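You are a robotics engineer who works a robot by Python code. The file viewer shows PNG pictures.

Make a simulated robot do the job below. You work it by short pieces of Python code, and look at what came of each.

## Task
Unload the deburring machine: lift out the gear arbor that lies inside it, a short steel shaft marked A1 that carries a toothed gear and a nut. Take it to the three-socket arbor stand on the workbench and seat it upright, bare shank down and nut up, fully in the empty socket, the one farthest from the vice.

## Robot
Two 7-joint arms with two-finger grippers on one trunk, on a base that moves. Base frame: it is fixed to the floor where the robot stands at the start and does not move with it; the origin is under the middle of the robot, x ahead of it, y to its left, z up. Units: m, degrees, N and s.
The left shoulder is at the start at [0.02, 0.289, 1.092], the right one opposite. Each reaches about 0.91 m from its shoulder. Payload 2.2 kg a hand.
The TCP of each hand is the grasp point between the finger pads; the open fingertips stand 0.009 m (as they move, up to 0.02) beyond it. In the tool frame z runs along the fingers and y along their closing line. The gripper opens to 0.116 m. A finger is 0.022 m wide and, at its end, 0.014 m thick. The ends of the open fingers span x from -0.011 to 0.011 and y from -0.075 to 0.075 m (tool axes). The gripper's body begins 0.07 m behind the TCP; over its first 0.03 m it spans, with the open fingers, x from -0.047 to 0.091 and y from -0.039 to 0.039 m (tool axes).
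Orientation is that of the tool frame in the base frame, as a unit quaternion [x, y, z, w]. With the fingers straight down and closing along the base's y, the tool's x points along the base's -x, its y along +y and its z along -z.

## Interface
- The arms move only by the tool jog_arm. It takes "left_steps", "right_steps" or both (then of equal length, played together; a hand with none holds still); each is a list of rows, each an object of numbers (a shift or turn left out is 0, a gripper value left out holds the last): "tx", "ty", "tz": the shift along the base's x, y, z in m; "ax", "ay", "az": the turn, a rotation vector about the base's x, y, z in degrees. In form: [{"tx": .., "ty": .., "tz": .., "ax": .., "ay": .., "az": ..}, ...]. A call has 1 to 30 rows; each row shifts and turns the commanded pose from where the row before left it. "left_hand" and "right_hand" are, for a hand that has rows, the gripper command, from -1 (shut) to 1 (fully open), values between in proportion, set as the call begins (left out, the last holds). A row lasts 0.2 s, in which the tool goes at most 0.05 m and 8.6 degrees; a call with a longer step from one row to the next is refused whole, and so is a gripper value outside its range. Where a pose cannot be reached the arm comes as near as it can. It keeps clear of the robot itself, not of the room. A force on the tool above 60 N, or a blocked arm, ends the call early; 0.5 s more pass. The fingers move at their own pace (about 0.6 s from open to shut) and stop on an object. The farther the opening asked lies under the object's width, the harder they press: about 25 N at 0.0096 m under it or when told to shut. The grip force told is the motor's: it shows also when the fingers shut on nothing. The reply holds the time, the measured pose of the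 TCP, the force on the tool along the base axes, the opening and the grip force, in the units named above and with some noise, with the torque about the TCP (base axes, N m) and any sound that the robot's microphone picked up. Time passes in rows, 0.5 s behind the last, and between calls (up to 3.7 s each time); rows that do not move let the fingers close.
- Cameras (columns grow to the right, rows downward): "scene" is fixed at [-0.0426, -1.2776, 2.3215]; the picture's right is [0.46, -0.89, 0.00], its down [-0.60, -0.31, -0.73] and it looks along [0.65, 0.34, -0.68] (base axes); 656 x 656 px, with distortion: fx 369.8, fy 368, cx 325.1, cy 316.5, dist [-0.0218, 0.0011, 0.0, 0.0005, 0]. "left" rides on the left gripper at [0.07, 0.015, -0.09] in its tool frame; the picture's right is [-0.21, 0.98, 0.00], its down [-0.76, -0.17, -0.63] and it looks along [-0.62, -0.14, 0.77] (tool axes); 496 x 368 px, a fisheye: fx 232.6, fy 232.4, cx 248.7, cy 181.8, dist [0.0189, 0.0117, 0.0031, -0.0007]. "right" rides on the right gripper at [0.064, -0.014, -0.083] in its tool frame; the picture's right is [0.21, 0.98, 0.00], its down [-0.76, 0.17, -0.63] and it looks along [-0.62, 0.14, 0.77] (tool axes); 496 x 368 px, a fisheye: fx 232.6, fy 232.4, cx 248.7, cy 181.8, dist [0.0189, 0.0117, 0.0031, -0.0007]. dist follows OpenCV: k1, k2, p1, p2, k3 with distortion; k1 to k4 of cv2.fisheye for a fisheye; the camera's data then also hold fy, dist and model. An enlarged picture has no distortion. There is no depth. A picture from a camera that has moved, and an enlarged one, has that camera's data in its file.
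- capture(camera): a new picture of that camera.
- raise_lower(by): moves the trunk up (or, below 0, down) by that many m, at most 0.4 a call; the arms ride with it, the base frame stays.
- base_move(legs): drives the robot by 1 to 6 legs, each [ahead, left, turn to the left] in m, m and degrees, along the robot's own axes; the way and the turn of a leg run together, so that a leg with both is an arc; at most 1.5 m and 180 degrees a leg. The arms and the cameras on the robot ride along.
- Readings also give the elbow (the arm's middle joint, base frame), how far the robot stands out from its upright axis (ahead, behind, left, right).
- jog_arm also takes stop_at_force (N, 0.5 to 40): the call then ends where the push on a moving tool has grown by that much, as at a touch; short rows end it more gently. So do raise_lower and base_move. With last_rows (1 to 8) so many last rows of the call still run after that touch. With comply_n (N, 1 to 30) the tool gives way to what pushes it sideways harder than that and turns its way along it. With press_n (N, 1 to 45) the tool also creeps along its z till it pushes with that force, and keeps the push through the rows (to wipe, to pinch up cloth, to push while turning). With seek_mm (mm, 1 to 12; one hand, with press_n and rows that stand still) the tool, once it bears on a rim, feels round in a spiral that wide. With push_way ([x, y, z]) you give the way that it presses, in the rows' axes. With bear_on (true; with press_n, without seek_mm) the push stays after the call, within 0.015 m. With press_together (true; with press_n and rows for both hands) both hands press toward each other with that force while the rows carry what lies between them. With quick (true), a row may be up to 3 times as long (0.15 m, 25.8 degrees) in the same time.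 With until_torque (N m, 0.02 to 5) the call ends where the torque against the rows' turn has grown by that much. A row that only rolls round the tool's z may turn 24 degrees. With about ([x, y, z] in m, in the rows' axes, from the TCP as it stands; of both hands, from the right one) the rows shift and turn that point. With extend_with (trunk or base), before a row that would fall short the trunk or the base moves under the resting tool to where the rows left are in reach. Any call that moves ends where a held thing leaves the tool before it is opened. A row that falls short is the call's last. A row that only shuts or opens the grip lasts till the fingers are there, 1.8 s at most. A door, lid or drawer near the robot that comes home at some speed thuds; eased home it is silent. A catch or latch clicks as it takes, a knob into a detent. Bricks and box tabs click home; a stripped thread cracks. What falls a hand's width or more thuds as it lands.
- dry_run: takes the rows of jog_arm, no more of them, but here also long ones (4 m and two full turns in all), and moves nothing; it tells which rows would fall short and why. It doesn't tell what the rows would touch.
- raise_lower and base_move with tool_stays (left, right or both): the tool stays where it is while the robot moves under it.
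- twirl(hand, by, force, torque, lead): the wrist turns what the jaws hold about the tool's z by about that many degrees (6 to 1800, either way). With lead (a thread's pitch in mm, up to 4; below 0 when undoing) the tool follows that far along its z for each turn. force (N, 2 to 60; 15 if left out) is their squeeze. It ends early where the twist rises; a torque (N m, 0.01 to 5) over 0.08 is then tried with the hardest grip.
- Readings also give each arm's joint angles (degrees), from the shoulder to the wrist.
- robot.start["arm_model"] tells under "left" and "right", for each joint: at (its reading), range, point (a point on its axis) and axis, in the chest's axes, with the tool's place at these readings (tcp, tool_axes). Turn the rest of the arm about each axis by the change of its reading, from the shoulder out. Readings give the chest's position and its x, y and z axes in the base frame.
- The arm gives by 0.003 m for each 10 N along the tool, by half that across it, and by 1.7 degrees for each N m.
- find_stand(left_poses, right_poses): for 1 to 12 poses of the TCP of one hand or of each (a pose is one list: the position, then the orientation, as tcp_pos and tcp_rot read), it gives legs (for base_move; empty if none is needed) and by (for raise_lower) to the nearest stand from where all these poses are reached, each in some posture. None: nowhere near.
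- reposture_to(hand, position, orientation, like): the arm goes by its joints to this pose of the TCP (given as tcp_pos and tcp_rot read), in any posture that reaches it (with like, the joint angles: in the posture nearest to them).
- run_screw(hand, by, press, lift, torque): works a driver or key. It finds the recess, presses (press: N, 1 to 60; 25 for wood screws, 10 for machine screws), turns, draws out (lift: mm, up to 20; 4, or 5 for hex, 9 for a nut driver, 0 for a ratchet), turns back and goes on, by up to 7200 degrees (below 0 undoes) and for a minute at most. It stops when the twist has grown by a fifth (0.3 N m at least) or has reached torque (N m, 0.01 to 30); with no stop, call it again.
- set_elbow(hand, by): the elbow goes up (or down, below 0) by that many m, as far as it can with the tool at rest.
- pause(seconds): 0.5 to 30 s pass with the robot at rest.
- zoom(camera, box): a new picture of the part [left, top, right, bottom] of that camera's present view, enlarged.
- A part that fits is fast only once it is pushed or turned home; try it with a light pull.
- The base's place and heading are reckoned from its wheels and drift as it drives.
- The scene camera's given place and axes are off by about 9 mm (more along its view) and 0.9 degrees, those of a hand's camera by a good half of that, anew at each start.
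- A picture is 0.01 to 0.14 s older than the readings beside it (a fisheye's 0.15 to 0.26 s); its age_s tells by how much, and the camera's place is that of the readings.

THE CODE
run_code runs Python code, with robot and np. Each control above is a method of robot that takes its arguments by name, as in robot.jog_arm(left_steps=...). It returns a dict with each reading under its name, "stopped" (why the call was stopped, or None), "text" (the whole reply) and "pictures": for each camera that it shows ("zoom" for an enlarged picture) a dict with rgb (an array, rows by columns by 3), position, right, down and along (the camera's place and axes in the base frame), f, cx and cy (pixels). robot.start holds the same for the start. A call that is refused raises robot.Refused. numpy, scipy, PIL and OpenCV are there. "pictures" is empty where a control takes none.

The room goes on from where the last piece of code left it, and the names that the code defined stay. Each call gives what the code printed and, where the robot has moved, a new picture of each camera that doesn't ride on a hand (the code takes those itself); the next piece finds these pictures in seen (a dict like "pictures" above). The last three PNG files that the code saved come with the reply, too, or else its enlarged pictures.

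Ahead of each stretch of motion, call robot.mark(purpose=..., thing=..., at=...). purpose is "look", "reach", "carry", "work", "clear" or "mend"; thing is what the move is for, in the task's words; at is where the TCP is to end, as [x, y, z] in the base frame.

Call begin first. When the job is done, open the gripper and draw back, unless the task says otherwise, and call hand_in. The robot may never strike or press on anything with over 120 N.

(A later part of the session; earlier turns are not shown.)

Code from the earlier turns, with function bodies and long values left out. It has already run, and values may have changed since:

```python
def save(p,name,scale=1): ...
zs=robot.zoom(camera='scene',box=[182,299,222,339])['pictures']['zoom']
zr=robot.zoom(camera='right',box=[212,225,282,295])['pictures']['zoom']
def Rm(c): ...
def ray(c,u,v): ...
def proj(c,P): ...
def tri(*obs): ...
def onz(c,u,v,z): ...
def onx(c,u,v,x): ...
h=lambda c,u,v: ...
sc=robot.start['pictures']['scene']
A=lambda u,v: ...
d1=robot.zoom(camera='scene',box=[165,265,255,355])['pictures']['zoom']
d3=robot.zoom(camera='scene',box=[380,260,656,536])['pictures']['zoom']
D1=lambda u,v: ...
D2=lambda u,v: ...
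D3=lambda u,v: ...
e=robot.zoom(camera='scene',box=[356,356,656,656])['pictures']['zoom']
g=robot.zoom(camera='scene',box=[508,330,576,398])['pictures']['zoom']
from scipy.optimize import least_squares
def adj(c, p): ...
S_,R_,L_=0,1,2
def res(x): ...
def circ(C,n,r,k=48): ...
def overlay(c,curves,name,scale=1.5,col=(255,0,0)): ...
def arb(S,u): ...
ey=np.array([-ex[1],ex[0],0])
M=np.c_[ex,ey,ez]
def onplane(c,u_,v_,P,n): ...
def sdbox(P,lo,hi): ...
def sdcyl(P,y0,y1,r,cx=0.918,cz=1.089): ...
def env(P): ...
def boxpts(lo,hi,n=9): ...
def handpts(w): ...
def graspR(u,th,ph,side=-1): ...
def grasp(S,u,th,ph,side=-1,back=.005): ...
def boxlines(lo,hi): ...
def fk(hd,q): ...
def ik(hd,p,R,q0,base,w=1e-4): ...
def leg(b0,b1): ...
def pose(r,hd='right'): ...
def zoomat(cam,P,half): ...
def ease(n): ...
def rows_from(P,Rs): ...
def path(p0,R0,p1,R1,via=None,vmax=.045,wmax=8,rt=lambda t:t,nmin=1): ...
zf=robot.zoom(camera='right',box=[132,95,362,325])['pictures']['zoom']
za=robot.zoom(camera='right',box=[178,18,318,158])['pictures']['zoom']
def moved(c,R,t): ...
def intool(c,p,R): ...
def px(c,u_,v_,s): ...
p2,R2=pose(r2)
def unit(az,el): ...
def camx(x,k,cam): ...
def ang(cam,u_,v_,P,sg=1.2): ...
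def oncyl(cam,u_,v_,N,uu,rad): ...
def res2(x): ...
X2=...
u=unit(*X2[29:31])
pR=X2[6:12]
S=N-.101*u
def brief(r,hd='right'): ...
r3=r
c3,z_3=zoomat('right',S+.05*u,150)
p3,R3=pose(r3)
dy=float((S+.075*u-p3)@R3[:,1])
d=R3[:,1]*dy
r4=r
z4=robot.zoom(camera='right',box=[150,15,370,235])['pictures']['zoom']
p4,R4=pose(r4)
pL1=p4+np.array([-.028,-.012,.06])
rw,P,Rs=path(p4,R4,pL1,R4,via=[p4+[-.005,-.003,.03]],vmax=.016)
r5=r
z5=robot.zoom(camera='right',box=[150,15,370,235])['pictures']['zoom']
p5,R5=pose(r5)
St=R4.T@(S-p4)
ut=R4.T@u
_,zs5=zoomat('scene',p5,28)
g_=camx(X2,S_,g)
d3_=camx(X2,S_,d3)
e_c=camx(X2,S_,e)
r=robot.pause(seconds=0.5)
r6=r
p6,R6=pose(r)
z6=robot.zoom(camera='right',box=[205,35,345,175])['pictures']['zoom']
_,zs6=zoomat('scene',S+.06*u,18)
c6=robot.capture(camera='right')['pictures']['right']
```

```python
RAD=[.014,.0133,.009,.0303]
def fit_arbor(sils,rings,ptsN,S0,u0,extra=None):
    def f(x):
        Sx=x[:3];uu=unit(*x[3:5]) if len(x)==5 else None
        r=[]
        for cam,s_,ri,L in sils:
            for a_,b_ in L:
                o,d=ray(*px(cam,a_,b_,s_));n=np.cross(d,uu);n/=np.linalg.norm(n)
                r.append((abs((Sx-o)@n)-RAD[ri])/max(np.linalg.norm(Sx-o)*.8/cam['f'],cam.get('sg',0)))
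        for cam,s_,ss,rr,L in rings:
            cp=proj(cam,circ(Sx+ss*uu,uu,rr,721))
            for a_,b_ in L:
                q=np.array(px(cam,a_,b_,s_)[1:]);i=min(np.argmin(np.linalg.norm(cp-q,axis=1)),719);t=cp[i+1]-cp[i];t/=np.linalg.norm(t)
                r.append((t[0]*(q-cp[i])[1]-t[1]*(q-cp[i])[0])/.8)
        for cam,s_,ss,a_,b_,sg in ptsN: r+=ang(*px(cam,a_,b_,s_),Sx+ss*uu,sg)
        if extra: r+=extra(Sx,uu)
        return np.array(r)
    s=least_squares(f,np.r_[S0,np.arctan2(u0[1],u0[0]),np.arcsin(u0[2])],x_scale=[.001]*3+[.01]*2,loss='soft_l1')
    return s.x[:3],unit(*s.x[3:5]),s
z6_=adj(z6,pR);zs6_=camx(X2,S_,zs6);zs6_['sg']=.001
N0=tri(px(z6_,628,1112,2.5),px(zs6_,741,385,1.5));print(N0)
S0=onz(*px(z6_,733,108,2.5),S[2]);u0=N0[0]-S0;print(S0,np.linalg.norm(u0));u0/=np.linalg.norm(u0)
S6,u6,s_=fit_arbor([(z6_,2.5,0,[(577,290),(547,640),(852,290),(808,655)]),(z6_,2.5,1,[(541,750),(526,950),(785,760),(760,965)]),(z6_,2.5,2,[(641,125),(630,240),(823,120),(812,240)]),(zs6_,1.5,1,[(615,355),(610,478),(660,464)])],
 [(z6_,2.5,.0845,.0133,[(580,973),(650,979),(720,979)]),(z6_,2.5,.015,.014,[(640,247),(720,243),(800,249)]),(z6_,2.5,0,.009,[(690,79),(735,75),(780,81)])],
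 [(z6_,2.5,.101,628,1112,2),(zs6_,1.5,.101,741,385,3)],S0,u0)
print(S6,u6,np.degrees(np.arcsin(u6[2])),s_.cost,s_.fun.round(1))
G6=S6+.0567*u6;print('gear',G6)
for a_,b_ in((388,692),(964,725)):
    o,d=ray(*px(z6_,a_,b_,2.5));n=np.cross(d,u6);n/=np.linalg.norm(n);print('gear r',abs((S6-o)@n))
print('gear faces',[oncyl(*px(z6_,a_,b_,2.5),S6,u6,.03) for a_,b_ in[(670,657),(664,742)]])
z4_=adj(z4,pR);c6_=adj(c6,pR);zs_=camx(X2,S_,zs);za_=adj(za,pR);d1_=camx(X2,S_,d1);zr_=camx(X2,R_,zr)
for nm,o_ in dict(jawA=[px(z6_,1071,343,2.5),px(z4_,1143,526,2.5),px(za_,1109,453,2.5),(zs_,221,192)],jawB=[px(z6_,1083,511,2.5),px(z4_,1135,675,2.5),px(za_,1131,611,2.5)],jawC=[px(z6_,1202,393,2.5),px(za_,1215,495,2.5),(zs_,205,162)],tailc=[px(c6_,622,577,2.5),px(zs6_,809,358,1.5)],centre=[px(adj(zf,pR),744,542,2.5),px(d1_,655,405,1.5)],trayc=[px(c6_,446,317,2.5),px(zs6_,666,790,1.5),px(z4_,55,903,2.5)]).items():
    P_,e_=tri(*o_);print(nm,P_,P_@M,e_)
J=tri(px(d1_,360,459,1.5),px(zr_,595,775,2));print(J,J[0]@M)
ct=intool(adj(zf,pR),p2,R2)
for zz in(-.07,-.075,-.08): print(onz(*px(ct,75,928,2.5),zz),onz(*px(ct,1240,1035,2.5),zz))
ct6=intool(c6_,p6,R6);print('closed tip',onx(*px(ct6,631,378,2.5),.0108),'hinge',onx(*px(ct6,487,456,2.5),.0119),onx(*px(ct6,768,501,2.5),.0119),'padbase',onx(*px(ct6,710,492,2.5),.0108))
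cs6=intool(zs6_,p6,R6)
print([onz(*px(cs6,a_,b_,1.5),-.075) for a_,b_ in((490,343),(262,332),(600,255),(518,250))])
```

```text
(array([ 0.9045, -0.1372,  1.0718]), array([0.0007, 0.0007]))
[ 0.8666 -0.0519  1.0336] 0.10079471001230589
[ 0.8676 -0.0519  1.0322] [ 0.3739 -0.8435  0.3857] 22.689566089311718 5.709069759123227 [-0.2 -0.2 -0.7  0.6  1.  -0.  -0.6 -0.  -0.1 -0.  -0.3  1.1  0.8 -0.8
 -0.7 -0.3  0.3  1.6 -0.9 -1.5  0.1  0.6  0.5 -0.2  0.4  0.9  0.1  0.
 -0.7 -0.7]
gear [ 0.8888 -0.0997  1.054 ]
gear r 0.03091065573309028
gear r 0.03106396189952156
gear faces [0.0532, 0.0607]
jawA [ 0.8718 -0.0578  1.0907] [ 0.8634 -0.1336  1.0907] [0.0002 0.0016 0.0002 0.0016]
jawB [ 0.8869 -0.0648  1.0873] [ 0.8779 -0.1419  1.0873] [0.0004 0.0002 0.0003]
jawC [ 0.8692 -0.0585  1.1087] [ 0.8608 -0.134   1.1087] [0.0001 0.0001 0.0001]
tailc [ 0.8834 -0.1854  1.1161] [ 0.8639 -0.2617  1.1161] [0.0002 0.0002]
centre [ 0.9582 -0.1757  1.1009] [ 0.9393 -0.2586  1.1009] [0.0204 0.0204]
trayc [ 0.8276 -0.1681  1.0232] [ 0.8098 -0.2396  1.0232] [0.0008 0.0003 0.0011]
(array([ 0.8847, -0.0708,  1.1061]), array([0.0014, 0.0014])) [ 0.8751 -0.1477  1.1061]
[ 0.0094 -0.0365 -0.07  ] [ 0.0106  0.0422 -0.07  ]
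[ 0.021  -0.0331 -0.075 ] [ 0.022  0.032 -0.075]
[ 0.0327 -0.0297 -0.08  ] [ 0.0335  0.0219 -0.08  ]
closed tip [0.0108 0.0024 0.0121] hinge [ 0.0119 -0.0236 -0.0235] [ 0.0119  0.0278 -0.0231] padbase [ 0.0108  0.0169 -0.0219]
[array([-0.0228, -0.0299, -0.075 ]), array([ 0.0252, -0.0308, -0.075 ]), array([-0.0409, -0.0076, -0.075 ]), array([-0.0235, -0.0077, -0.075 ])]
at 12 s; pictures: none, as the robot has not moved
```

```python
ctip=tri(px(adj(zf,pR),744,542,2.5),px(adj(c3,pR),731,688,2.5));print('tail centre tip',ctip,ctip[0]@M)
cbase=onplane(*px(adj(zf,pR),708,582,2.5),M@np.array([.86,-.2617,1.1]),ey);print('base',cbase@M, onz(*px(adj(zf,pR),744,542,2.5),cbase[2])@M)
CX,CZ=0.905,1.104
jang=[np.radians(a_) for a_ in(186,306,66)]
def jawlines():
    L=[]
    for a_ in jang:
        er=np.array([np.cos(a_),0,np.sin(a_)]);et=np.array([-np.sin(a_),0,np.cos(a_)])
        for t in(-.0095,.0095):
            L.append(np.array([M@(np.array([CX,y_,CZ])+rr*er+t*et) for rr,y_ in((.044,-.11),(.044,-.134),(.03,-.143),(.015,-.143),(.015,-.11))]))
    L+=[circ(M@np.array([CX,y_,CZ]),ey,.05) for y_ in(-.108,-.05)]
    return L
def env(P):
    P=P@M;dj=[]
    for a_ in jang:
        rr=(P[:,0]-CX)*np.cos(a_)+(P[:,2]-CZ)*np.sin(a_);tt=-(P[:,0]-CX)*np.sin(a_)+(P[:,2]-CZ)*np.cos(a_)
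        d_=sdbox(np.c_[rr,P[:,1],tt],[.012,-.143,-.01],[.044,-.1,.01]);dj.append(np.maximum(d_,(rr-.044)*.54-(P[:,1]+.134)*.84).min())
    return dict(tray=sdbox(P,[.809,-.24,.9],[.97,-.10,1.0233]).min(),tail=sdbox(P,[.863,-.41,.9],[.985,-.2617,1.1165]).min(),cen=sdbox(P,[.897,-.27,1.096],[.913,-.243,1.112]).min(),
      hose=sdbox(P,[.84,-.45,.9],[.87,-.283,1.096]).min(),jaw=min(dj),chuck=sdcyl(P,-.108,0,.051,CX,CZ).min())
def finger(w):
    pv=np.array([.019,-.072]);q=[]
    for t in np.linspace(0,1,9):
        q+=[np.array([.0262,.017])*(1-t)+np.array([.0294,-.0232])*t,np.array([.040,.016])*(1-t)+np.array([.044,-.02])*t,np.array([.047,-.03])*(1-t)+np.array([.028,-.074])*t]
    q+=[np.array([.0406,-.0269])+.009*np.array([np.cos(t),np.sin(t)]) for t in np.linspace(0,6.28,12)]
    q=np.array(q);a_=np.arcsin((w-.0508)/2/.088)
    Rr=np.array([[np.cos(a_),np.sin(a_)],[-np.sin(a_),np.cos(a_)]]);q=(q-pv)@Rr.T+pv
    return np.vstack([np.c_[np.full(len(q),x_),sg*q[:,0],q[:,1]] for x_ in(-.0115,0,.0115) for sg in(-1,1)])
BODY=np.vstack([boxpts([-.027,-.037,-.105],[.027,.037,-.073],10),boxpts([-.047,-.016,-.115],[-.025,.016,-.073],7),boxpts([.06,-.034,-.12],[.093,0,-.085],6),boxpts([.03,-.022,-.125],[.07,-.005,-.1],4),boxpts([-.045,-.045,-.25],[.045,.045,-.115])])
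def handpts(w): return np.vstack([finger(w),BODY])
for th in(35,42,50,58,65):
    for ph in(0,5,10,15):
        R=graspR(u6,th,ph);p=G6-R@np.array([.001,0,.001]);H=handpts(.074)@R.T
        print(th,ph,{k:round(v*1000) for k,v in env(p+H).items()},'y tilt',round(np.degrees(np.arcsin(R[2,1])),1))
overlay(c6_,jawlines()+arb(S6,u6),'a.png',2.5);overlay(d1_,jawlines(),'b.png',1.5)
```

```text
tail centre tip (array([ 0.9362, -0.1743,  1.093 ]), array([0., 0.])) [ 0.9175 -0.2552  1.093 ]
base [ 0.9077 -0.2617  1.1005] [ 0.9089 -0.2493  1.1005]
35 0 {'tray': 12, 'tail': -7, 'cen': -7, 'hose': 28, 'jaw': 15, 'chuck': 38} y tilt -0.0
35 5 {'tray': 9, 'tail': -8, 'cen': -7, 'hose': 26, 'jaw': 11, 'chuck': 36} y tilt 4.6
35 10 {'tray': 6, 'tail': -9, 'cen': -6, 'hose': 24, 'jaw': 8, 'chuck': 35} y tilt 9.2
35 15 {'tray': 3, 'tail': -9, 'cen': -6, 'hose': 20, 'jaw': 5, 'chuck': 34} y tilt 13.8
42 0 {'tray': 12, 'tail': 3, 'cen': -5, 'hose': 34, 'jaw': 16, 'chuck': 38} y tilt 0.0
42 5 {'tray': 10, 'tail': 2, 'cen': -5, 'hose': 32, 'jaw': 13, 'chuck': 37} y tilt 4.6
42 10 {'tray': 7, 'tail': 0, 'cen': -5, 'hose': 30, 'jaw': 9, 'chuck': 36} y tilt 9.2
42 15 {'tray': 3, 'tail': -2, 'cen': -5, 'hose': 28, 'jaw': 6, 'chuck': 34} y tilt 13.8
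50 0 {'tray': 13, 'tail': 14, 'cen': 2, 'hose': 42, 'jaw': 14, 'chuck': 28} y tilt -0.0
50 5 {'tray': 10, 'tail': 12, 'cen': 1, 'hose': 40, 'jaw': 11, 'chuck': 35} y tilt 4.6
50 10 {'tray': 8, 'tail': 9, 'cen': 2, 'hose': 38, 'jaw': 9, 'chuck': 36} y tilt 9.2
50 15 {'tray': 4, 'tail': 7, 'cen': 2, 'hose': 35, 'jaw': 6, 'chuck': 35} y tilt 13.8
58 0 {'tray': 15, 'tail': 24, 'cen': 12, 'hose': 52, 'jaw': 9, 'chuck': 19} y tilt -0.0
58 5 {'tray': 12, 'tail': 22, 'cen': 12, 'hose': 49, 'jaw': 9, 'chuck': 27} y tilt 4.6
58 10 {'tray': 9, 'tail': 20, 'cen': 13, 'hose': 47, 'jaw': 7, 'chuck': 34} y tilt 9.2
58 15 {'tray': 6, 'tail': 18, 'cen': 13, 'hose': 44, 'jaw': 5, 'chuck': 36} y tilt 13.8
65 0 {'tray': 16, 'tail': 33, 'cen': 23, 'hose': 61, 'jaw': 1, 'chuck': 13} y tilt -0.0
65 5 {'tray': 13, 'tail': 31, 'cen': 23, 'hose': 59, 'jaw': 6, 'chuck': 21} y tilt 4.6
65 10 {'tray': 10, 'tail': 28, 'cen': 23, 'hose': 56, 'jaw': 6, 'chuck': 29} y tilt 9.2
65 15 {'tray': 7, 'tail': 26, 'cen': 23, 'hose': 53, 'jaw': 4, 'chuck': 36} y tilt 13.8
at 12 s; pictures: a.png, b.png
```

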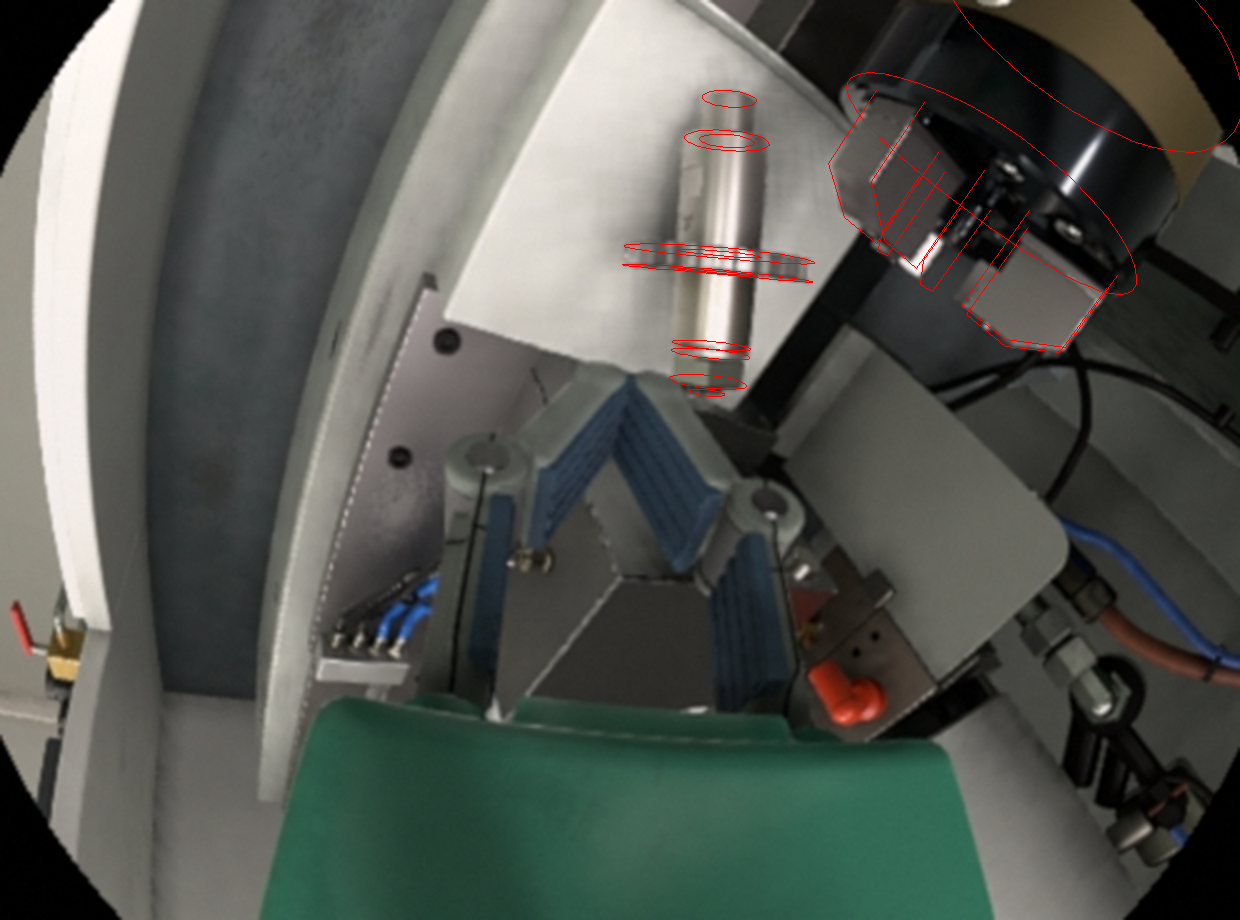

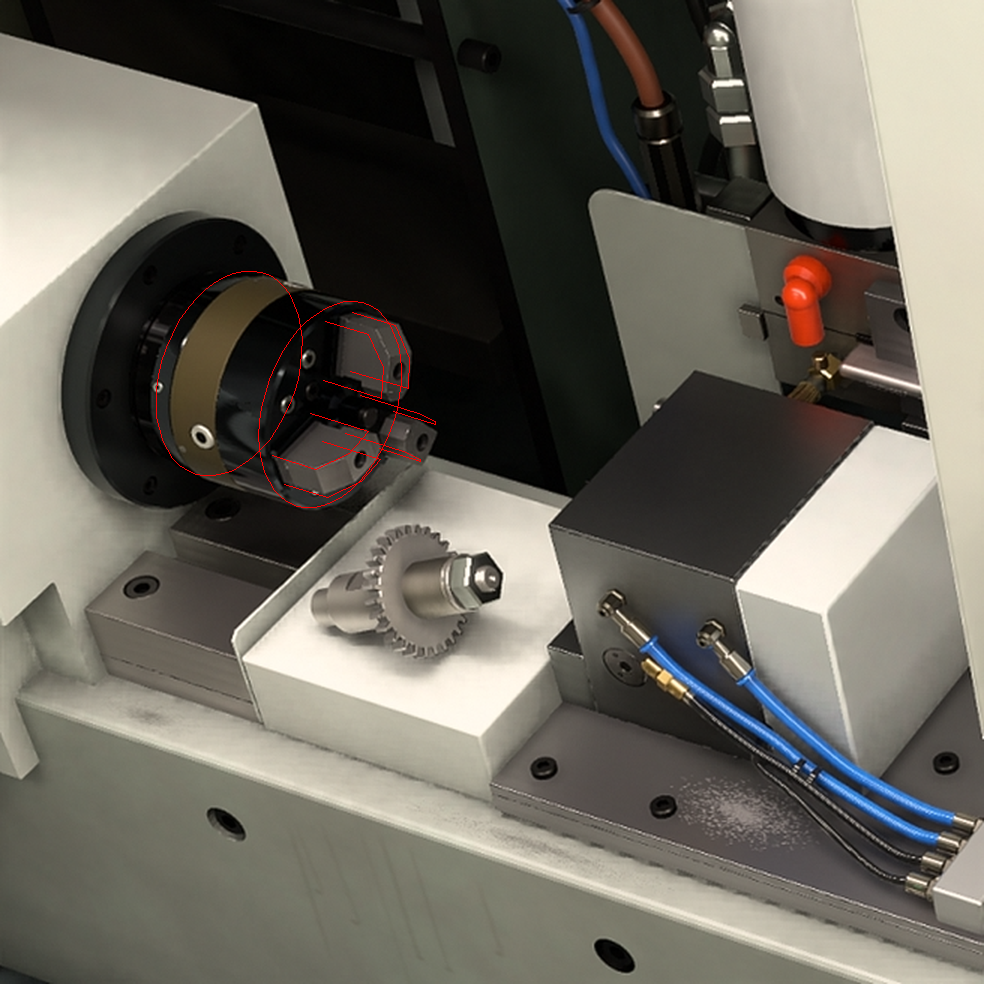

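```python
prof=[(0,.009),(.015,.009),(.015,.014),(.0533,.014),(.0533,.031),(.0603,.031),(.0603,.0133),(.0845,.0133),(.0874,.0133),(.097,.0125),(.101,.006)]
def sdarb(P,S,u):
    w=P-S;s=w@u;rr=np.linalg.norm(w-np.outer(s,u),axis=1);out=[]
    for s0,s1,r_ in((0,.015,.009),(.015,.0533,.014),(.0533,.0603,.031),(.0603,.101,.0135)):
        q=np.c_[rr-r_,np.abs(s-(s0+s1)/2)-(s1-s0)/2];out.append((np.linalg.norm(np.maximum(q,0),axis=1)+np.minimum(q.max(1),0)).min())
    return min(out)
RG=graspR(u6,56,3);pG=G6-RG@np.array([.001,0,.0005])
rw,P,Rs=path(p6,R6,pG,RG,via=[pG-.085*RG[:,2],pG-.07*RG[:,2]],vmax=.02,wmax=6,rt=lambda t:min(1,t/.6))
print(pG,len(rw))
for p_,R_m in zip(P,Rs):
    H=p_+handpts(.075)@R_m.T;print(p_,{k:round(v*1000) for k,v in env(H).items()},'arbor',round(1000*sdarb(H,S6,u6)),round(1000*sdarb(p_+handpts(.02)@R_m.T,S6,u6)))
print(robot.dry_run(right_steps=rw)['text'])
AP=np.vstack(arb(S6,u6)+[circ(S6+s*u6,u6,.014) for s in(.025,.035,.045)])-pG
pOut=pG+M@np.array([-.07,-.004,.035])
rw2,P2,Rs2=path(pG,RG,pOut,RG,via=[pG+M@np.array([0,-.003,.025])],vmax=.014)
for p_ in P2: print(p_,{k:round(v*1000) for k,v in env(p_+handpts(.062)@RG.T).items()},{k:round(v*1000) for k,v in env(p_+AP).items() if k in('tray','jaw','chuck')})
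```

```text
[ 0.8892 -0.1007  1.0543] 9
[ 0.8441 -0.1405  1.122 ] {'tray': 72, 'tail': 50, 'cen': 41, 'hose': 62, 'jaw': 46, 'chuck': 78} arbor 40 38
[ 0.8515 -0.1369  1.1243] {'tray': 74, 'tail': 54, 'cen': 40, 'hose': 60, 'jaw': 43, 'chuck': 75} arbor 39 35
[ 0.864  -0.1307  1.1271] {'tray': 78, 'tail': 55, 'cen': 42, 'hose': 60, 'jaw': 35, 'chuck': 69} arbor 39 33
[ 0.8756 -0.1245  1.1273] {'tray': 81, 'tail': 51, 'cen': 47, 'hose': 62, 'jaw': 28, 'chuck': 63} arbor 40 30
[ 0.8833 -0.1194  1.1233] {'tray': 79, 'tail': 49, 'cen': 51, 'hose': 64, 'jaw': 23, 'chuck': 58} arbor 38 25
[ 0.8878 -0.115   1.115 ] {'tray': 72, 'tail': 48, 'cen': 53, 'hose': 65, 'jaw': 19, 'chuck': 53} arbor 30 18
[ 0.8899 -0.1109  1.1018] {'tray': 60, 'tail': 48, 'cen': 52, 'hose': 66, 'jaw': 14, 'chuck': 49} arbor 20 6
[ 0.8902 -0.1067  1.0835] {'tray': 41, 'tail': 32, 'cen': 34, 'hose': 62, 'jaw': 10, 'chuck': 45} arbor 11 -2
[ 0.8896 -0.1028  1.065 ] {'tray': 23, 'tail': 21, 'cen': 16, 'hose': 51, 'jaw': 10, 'chuck': 33} arbor 7 -3
[ 0.8892 -0.1007  1.0543] {'tray': 12, 'tail': 20, 'cen': 9, 'hose': 47, 'jaw': 10, 'chuck': 25} arbor 6 -3
right hand would fall short: row 5 (row 5: the arm is stretched; short by 0.007 m and 3.0 degrees; the last pose is in reach with the trunk moved by 0.05 m; with extend_with the robot looks for a place from which the rows are in reach)
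[ 0.8892 -0.1007  1.0543] {'tray': 11, 'tail': 20, 'cen': 9, 'hose': 47, 'jaw': 11, 'chuck': 25} {'tray': 1, 'jaw': 20, 'chuck': 29}
[ 0.8891 -0.101   1.0567] {'tray': 14, 'tail': 20, 'cen': 10, 'hose': 48, 'jaw': 11, 'chuck': 27} {'tray': 3, 'jaw': 20, 'chuck': 29}
[ 0.8879 -0.1016  1.0612] {'tray': 18, 'tail': 21, 'cen': 14, 'hose': 50, 'jaw': 11, 'chuck': 31} {'tray': 7, 'jaw': 18, 'chuck': 26}
[ 0.8846 -0.1025  1.0664] {'tray': 23, 'tail': 22, 'cen': 19, 'hose': 52, 'jaw': 11, 'chuck': 37} {'tray': 13, 'jaw': 18, 'chuck': 25}
[ 0.8793 -0.1036  1.0712] {'tray': 28, 'tail': 25, 'cen': 24, 'hose': 54, 'jaw': 12, 'chuck': 43} {'tray': 17, 'jaw': 18, 'chuck': 26}
[ 0.872  -0.1047  1.0756] {'tray': 32, 'tail': 28, 'cen': 29, 'hose': 57, 'jaw': 13, 'chuck': 43} {'tray': 22, 'jaw': 17, 'chuck': 28}
[ 0.8627 -0.106   1.0795] {'tray': 36, 'tail': 32, 'cen': 35, 'hose': 60, 'jaw': 13, 'chuck': 44} {'tray': 26, 'jaw': 19, 'chuck': 32}
[ 0.8515 -0.1073  1.0831] {'tray': 40, 'tail': 37, 'cen': 44, 'hose': 62, 'jaw': 12, 'chuck': 44} {'tray': 29, 'jaw': 24, 'chuck': 38}
[ 0.8383 -0.1088  1.0862] {'tray': 44, 'tail': 43, 'cen': 54, 'hose': 65, 'jaw': 16, 'chuck': 44} {'tray': 32, 'jaw': 31, 'chuck': 46}
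[ 0.8263 -0.1101  1.0884] {'tray': 48, 'tail': 48, 'cen': 65, 'hose': 70, 'jaw': 21, 'chuck': 45} {'tray': 35, 'jaw': 38, 'chuck': 55}
[ 0.8198 -0.1108  1.0893] {'tray': 49, 'tail': 51, 'cen': 70, 'hose': 72, 'jaw': 24, 'chuck': 47} {'tray': 36, 'jaw': 41, 'chuck': 60}
at 12 s; pictures: scene
```

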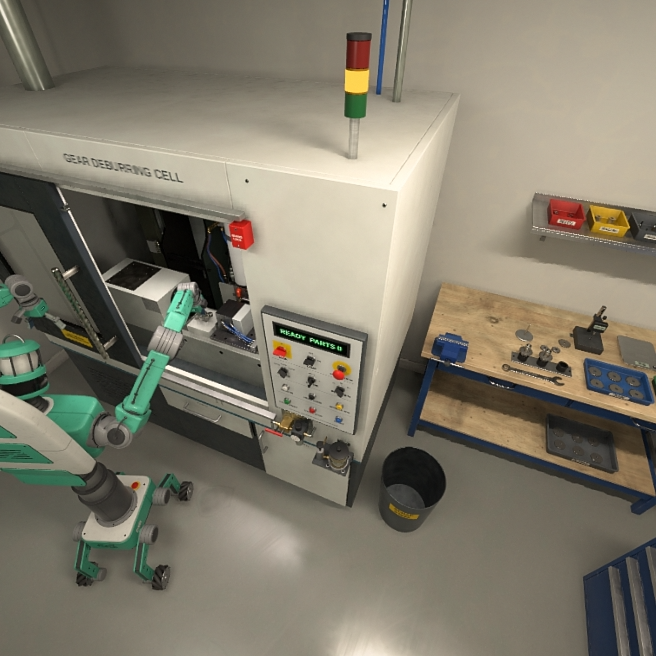

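```python
dv=np.array([.043,.022,0])
H=p6+dv+handpts(0)@R6.T;print({k:round(v*1000) for k,v in env(H).items()},sdarb(H,S6,u6))
assert min(env(H).values())>.02 and sdarb(H,S6,u6)>.012
b0=r6['robot x, y, heading']
robot.mark(purpose='mend',thing='gear arbor A1',at=[float(v) for v in pG])
r=robot.base_move(legs=[leg(b0,[b0[0]+dv[0],b0[1]+dv[1],b0[2]])]);brief(r);r7=r;p7,R7=pose(r)
c7,z7=zoomat('right',S6+.045*u6,85)
overlay(adj(z7,pR),arb(S6,u6),'a.png',2.5);overlay(adj(c7,pR),arb(S6,u6)+jawlines(),'b.png',2.5)
```

```text
{'tray': 77, 'tail': 49, 'cen': 41, 'hose': 72, 'jaw': 35, 'chuck': 68} 0.02204241873008366
{'stopped': None, 't': 12.9, 'right_tcp_pos': [0.8893, -0.1164, 1.1201], 'right_tcp_rot': [0.541, 0.824, 0.146, 0.086], 'right_ft_force': [0.3, -0.2, -0.2], 'right_torque': [-0.01, 0.02, 0.04], 'right_grip_width': 0.0, 'right_gripper_force': 19.7, 'right_joint angles': [145.4, 27.0, 18.7, 70.5, -35.6, -61.9, 100.7], 'right_elbow': [0.5321, -0.3136, 1.3472], 'robot x, y, heading': [0.1255, -0.0203, 26.4], 'stands out': [0.668, 0.306, 0.405, 0.522], 'chest position': [0.1316, -0.0217, 1.0903]}
at 13 s; pictures: scene, a.png, b.png
```

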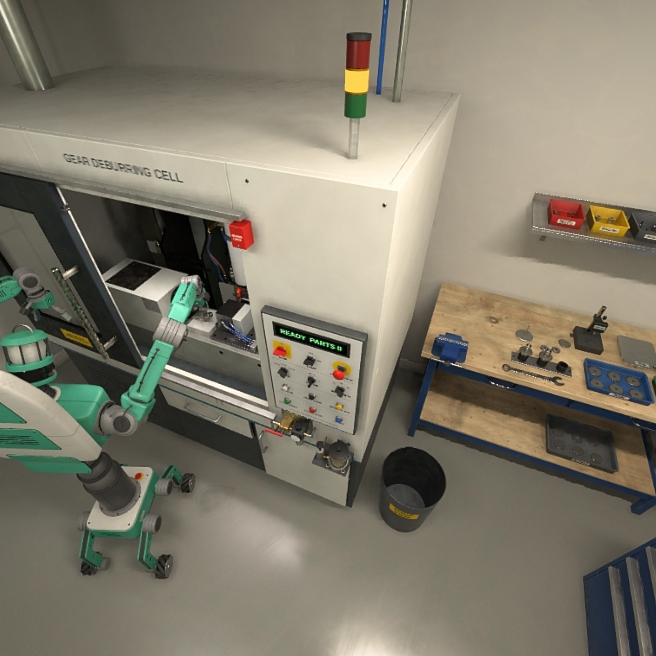

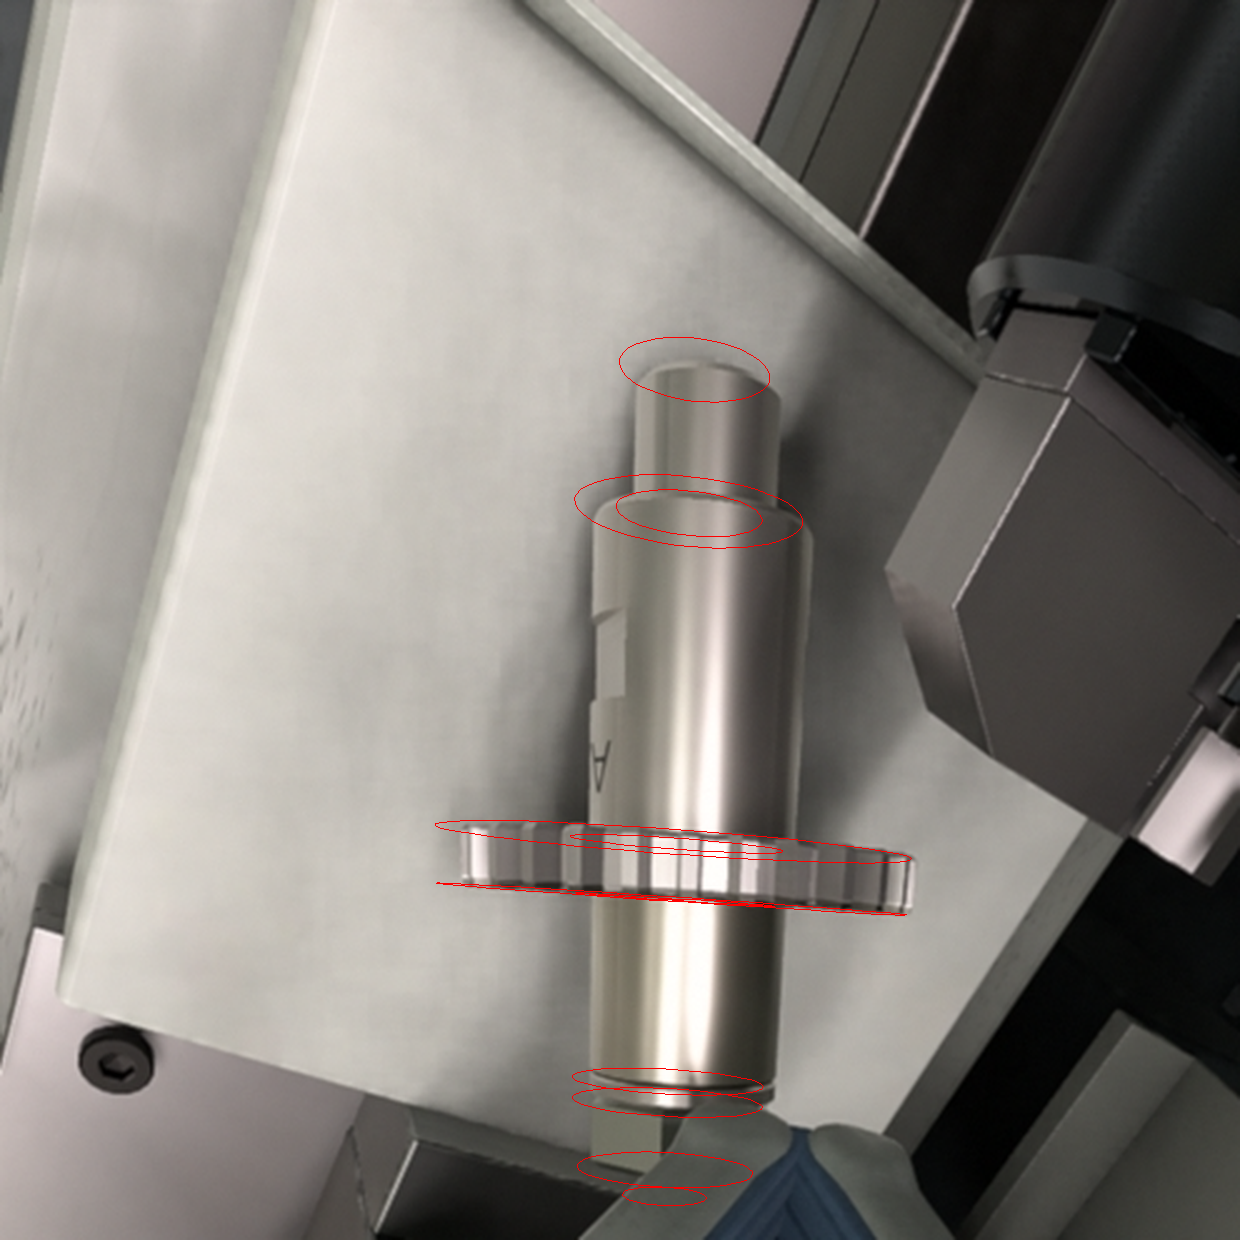

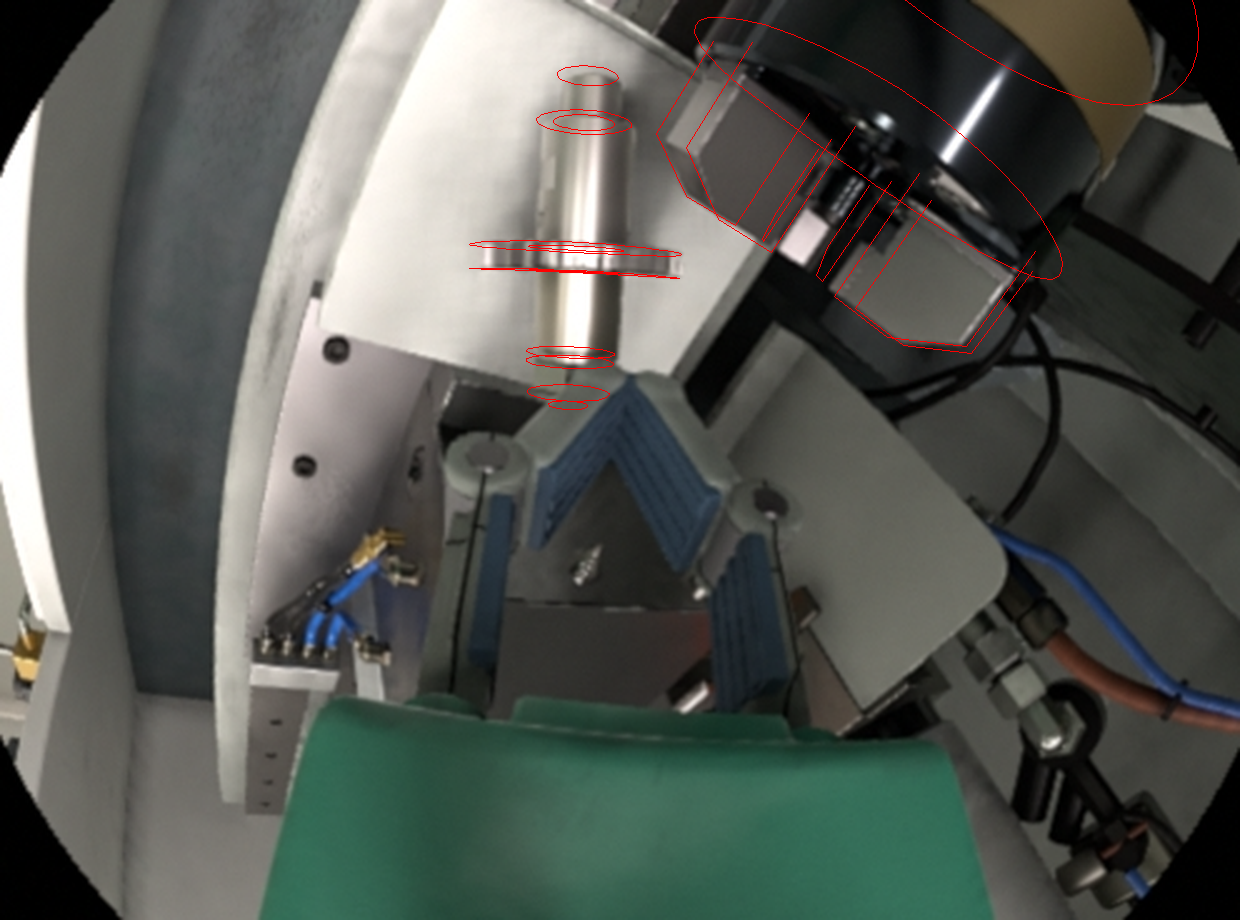

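```python
pPre=pG-.045*RG[:,2]
rw,P,Rs=path(p7,R7,pPre,RG,via=[pG-.066*RG[:,2]],vmax=.015,wmax=6)
print(len(rw),[round(1000*min(env(p_+handpts(.075)@R_m.T).values())) for p_,R_m in zip(P,Rs)],[round(1000*sdarb(p_+handpts(.075)@R_m.T,S6,u6)) for p_,R_m in zip(P,Rs)],[round(1000*sdarb(p_+handpts(.02)@R_m.T,S6,u6)) for p_,R_m in zip(P,Rs)])
t_=robot.dry_run(right_steps=rw+rows_from([pPre,pG],[RG,RG]))['text'];print(t_);assert 'every row' in t_
robot.mark(purpose='mend',thing='gear arbor A1',at=[float(v) for v in pG])
r=robot.jog_arm(right_steps=rw+[{}],right_hand=0.31);brief(r);r8=r;p8,R8=pose(r)
c8,z8=zoomat('right',S6+.055*u6,105)
overlay(adj(z8,pR),arb(S6,u6),'a.png',2.5);overlay(adj(c8,pR),arb(S6,u6)+jawlines(),'b.png',2.5)
_,zs8=zoomat('scene',p8,26);save(zs8,'c.png',1.5)
```

```text
5 [23, 22, 20, 18, 14, 13] [25, 25, 25, 23, 21, 19] [20, 19, 18, 13, 7, 4]
every row is in reach
{'stopped': None, 't': 14.4, 'right_tcp_pos': [0.8902, -0.1092, 1.1], 'right_tcp_rot': [0.533, 0.84, 0.072, -0.07], 'right_ft_force': [-0.1, 0.7, 1.0], 'right_torque': [0.01, 0.0, 0.01], 'right_grip_width': 0.0746, 'right_gripper_force': 0.1, 'right_joint angles': [130.2, 25.4, 25.3, 46.3, -24.1, -86.4, 89.8], 'right_elbow': [0.5794, -0.2792, 1.2881], "right joints allow a turn about the tool's z of": [90.0, -270.0], 'robot x, y, heading': [0.1256, -0.0202, 26.4], 'stands out': [0.7, 0.306, 0.405, 0.519], 'chest position': [0.1297, -0.0219, 1.0906]}
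at 14 s; pictures: scene, a.png, b.png, c.png
```

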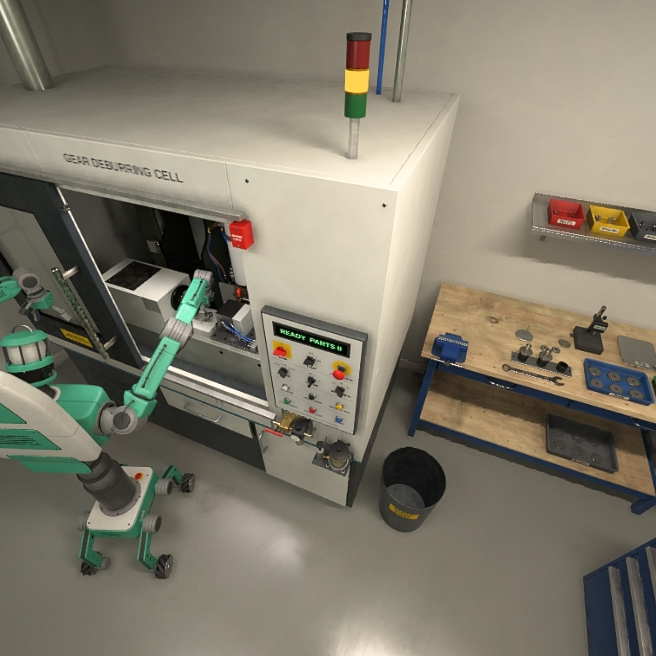

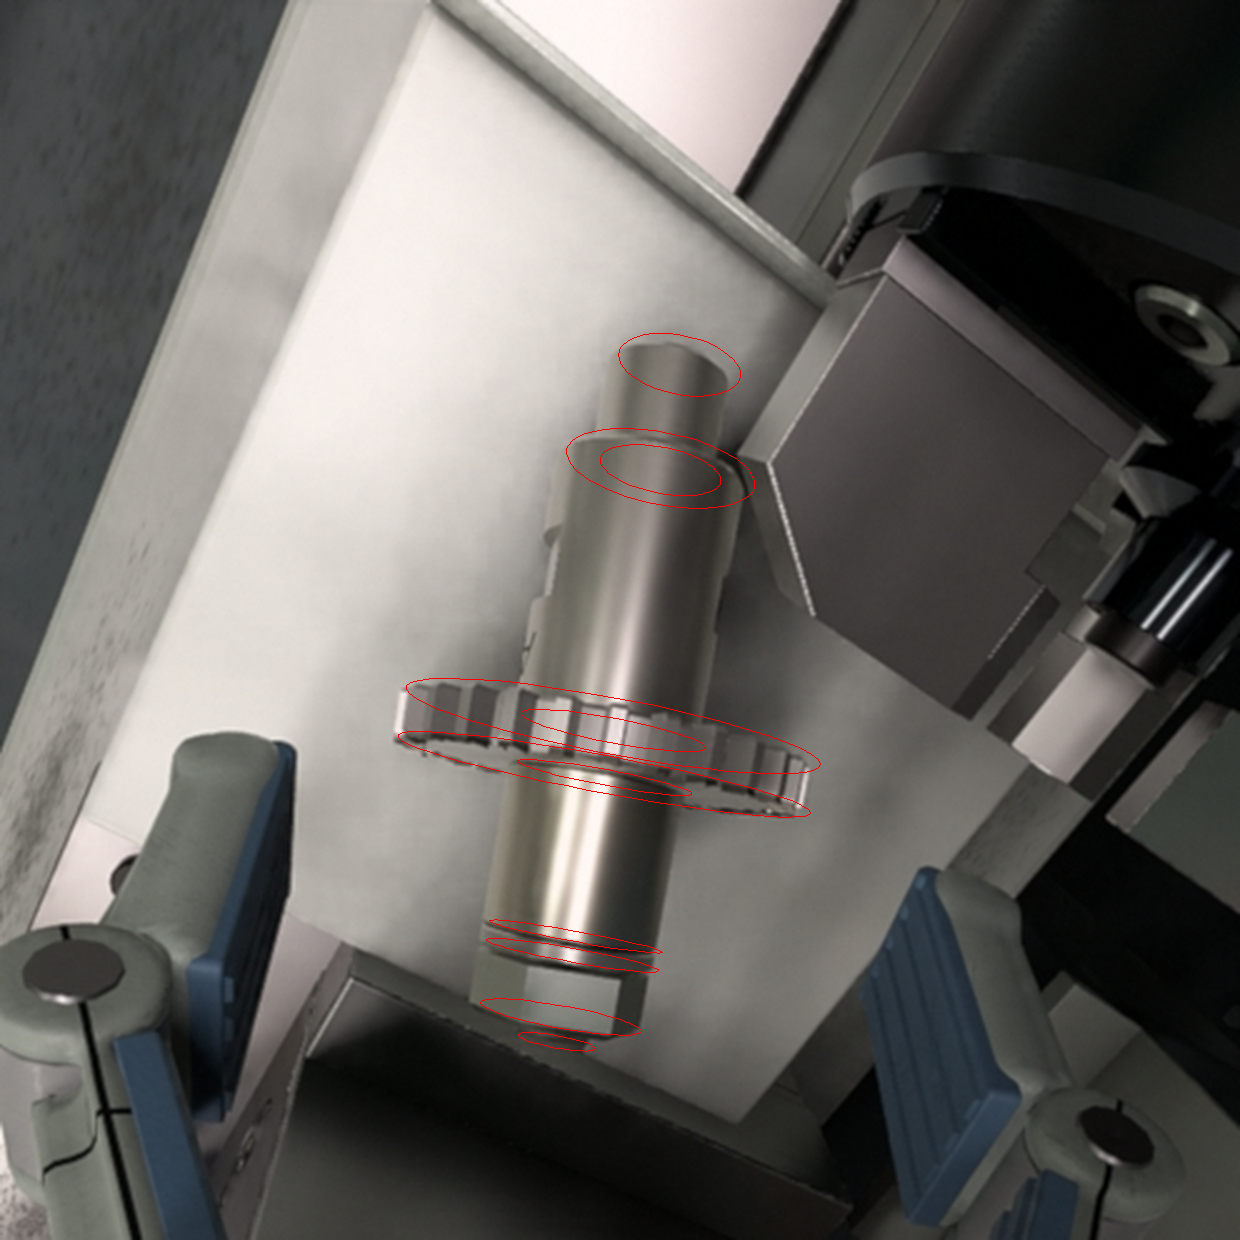

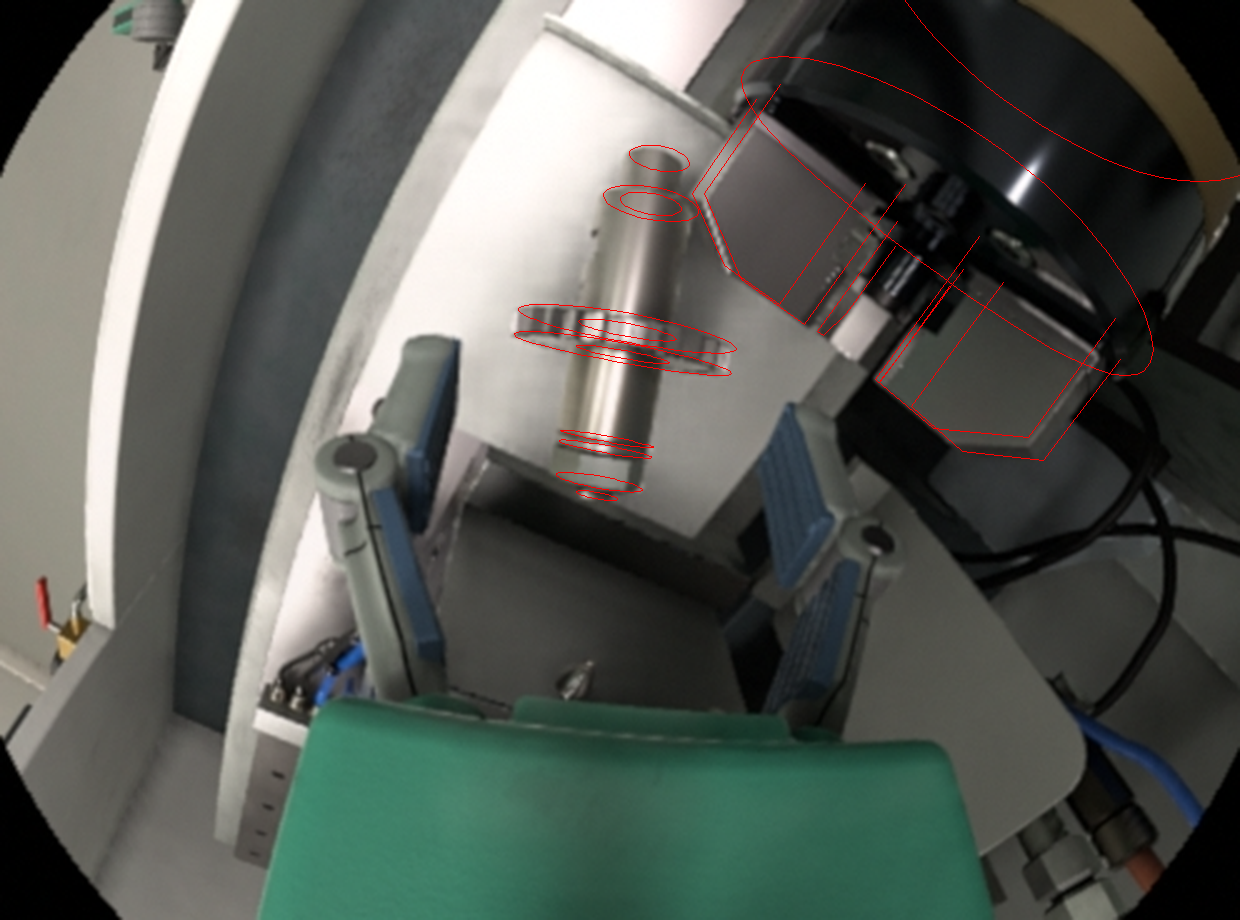

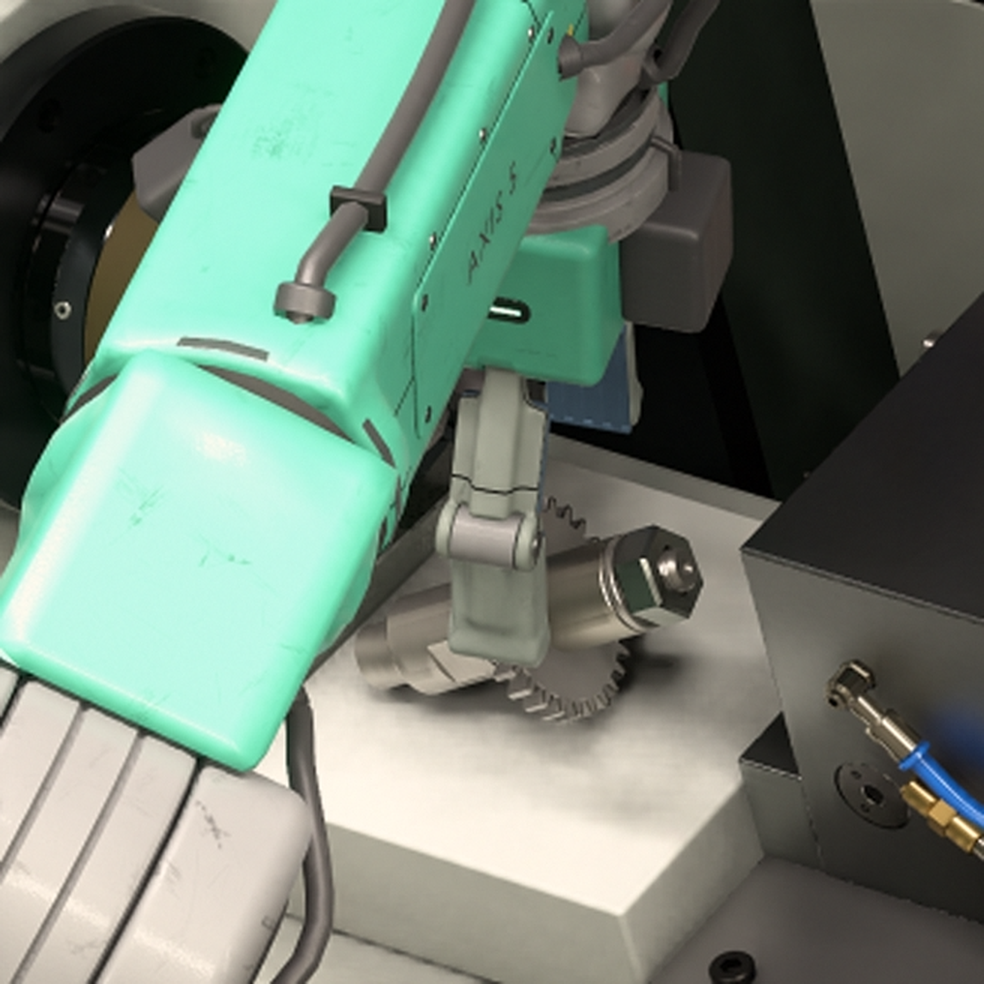

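```python
G8=G6-.001*RG[:,1]-.0004*RG[:,0]
pG=G8-RG@np.array([0,0,-.0015])
rw,P,Rs=path(p8,R8,pG,RG,vmax=.012)
robot.mark(purpose='mend',thing='gear arbor A1',at=[float(v) for v in pG])
r=robot.jog_arm(right_steps=rw);brief(r)
assert r['stopped'] is None and np.linalg.norm(r['right_ft_force'])<3 and np.linalg.norm(pose(r)[0]-pG)<.003
r=robot.jog_arm(right_steps=[{},{},{},{}],right_hand=-1);brief(r);r9=r;p9,R9=pose(r)
z9=robot.zoom(camera='right',box=[125,20,375,270])['pictures']['zoom'];save(z9,'a.png',2.5)
_,zs9=zoomat('scene',p9+[0,0,.02],24);save(zs9,'b.png',1.5)
```

```text
{'stopped': None, 't': 16.1, 'right_tcp_pos': [0.8868, -0.0993, 1.0525], 'right_tcp_rot': [0.53, 0.842, 0.073, -0.069], 'right_ft_force': [0.3, 0.3, -0.1], 'right_torque': [-0.04, 0.0, -0.01], 'right_grip_width': 0.0746, 'right_gripper_force': 0.0, 'right_joint angles': [129.6, 26.5, 24.1, 53.9, -24.3, -78.5, 90.7], 'right_elbow': [0.5834, -0.2848, 1.282], "right joints allow a turn about the tool's z of": [100.0, -270.0], 'robot x, y, heading': [0.1256, -0.0202, 26.4], 'stands out': [0.701, 0.306, 0.405, 0.52], 'chest position': [0.1298, -0.0219, 1.0906]}
{'stopped': None, 't': 17.4, 'right_tcp_pos': [0.8873, -0.0989, 1.0524], 'right_tcp_rot': [0.53, 0.842, 0.072, -0.071], 'right_ft_force': [1.1, 1.1, 0.5], 'right_mean force': [0.68, 0.49, -0.01], 'right_torque': [-0.03, -0.05, -0.02], 'right_grip_width': 0.058, 'right_gripper_force': 24.6, 'right_joint angles': [129.4, 26.4, 24.1, 53.4, -24.1, -78.9, 90.7], 'right_elbow': [0.5851, -0.2837, 1.2799], "right joints allow a turn about the tool's z of": [100.0, -270.0], 'robot x, y, heading': [0.1256, -0.0202, 26.4], 'stands out': [0.697, 0.306, 0.405, 0.519], 'chest position': [0.1299, -0.0216, 1.0906]}
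at 17 s; pictures: scene, a.png, b.png
```

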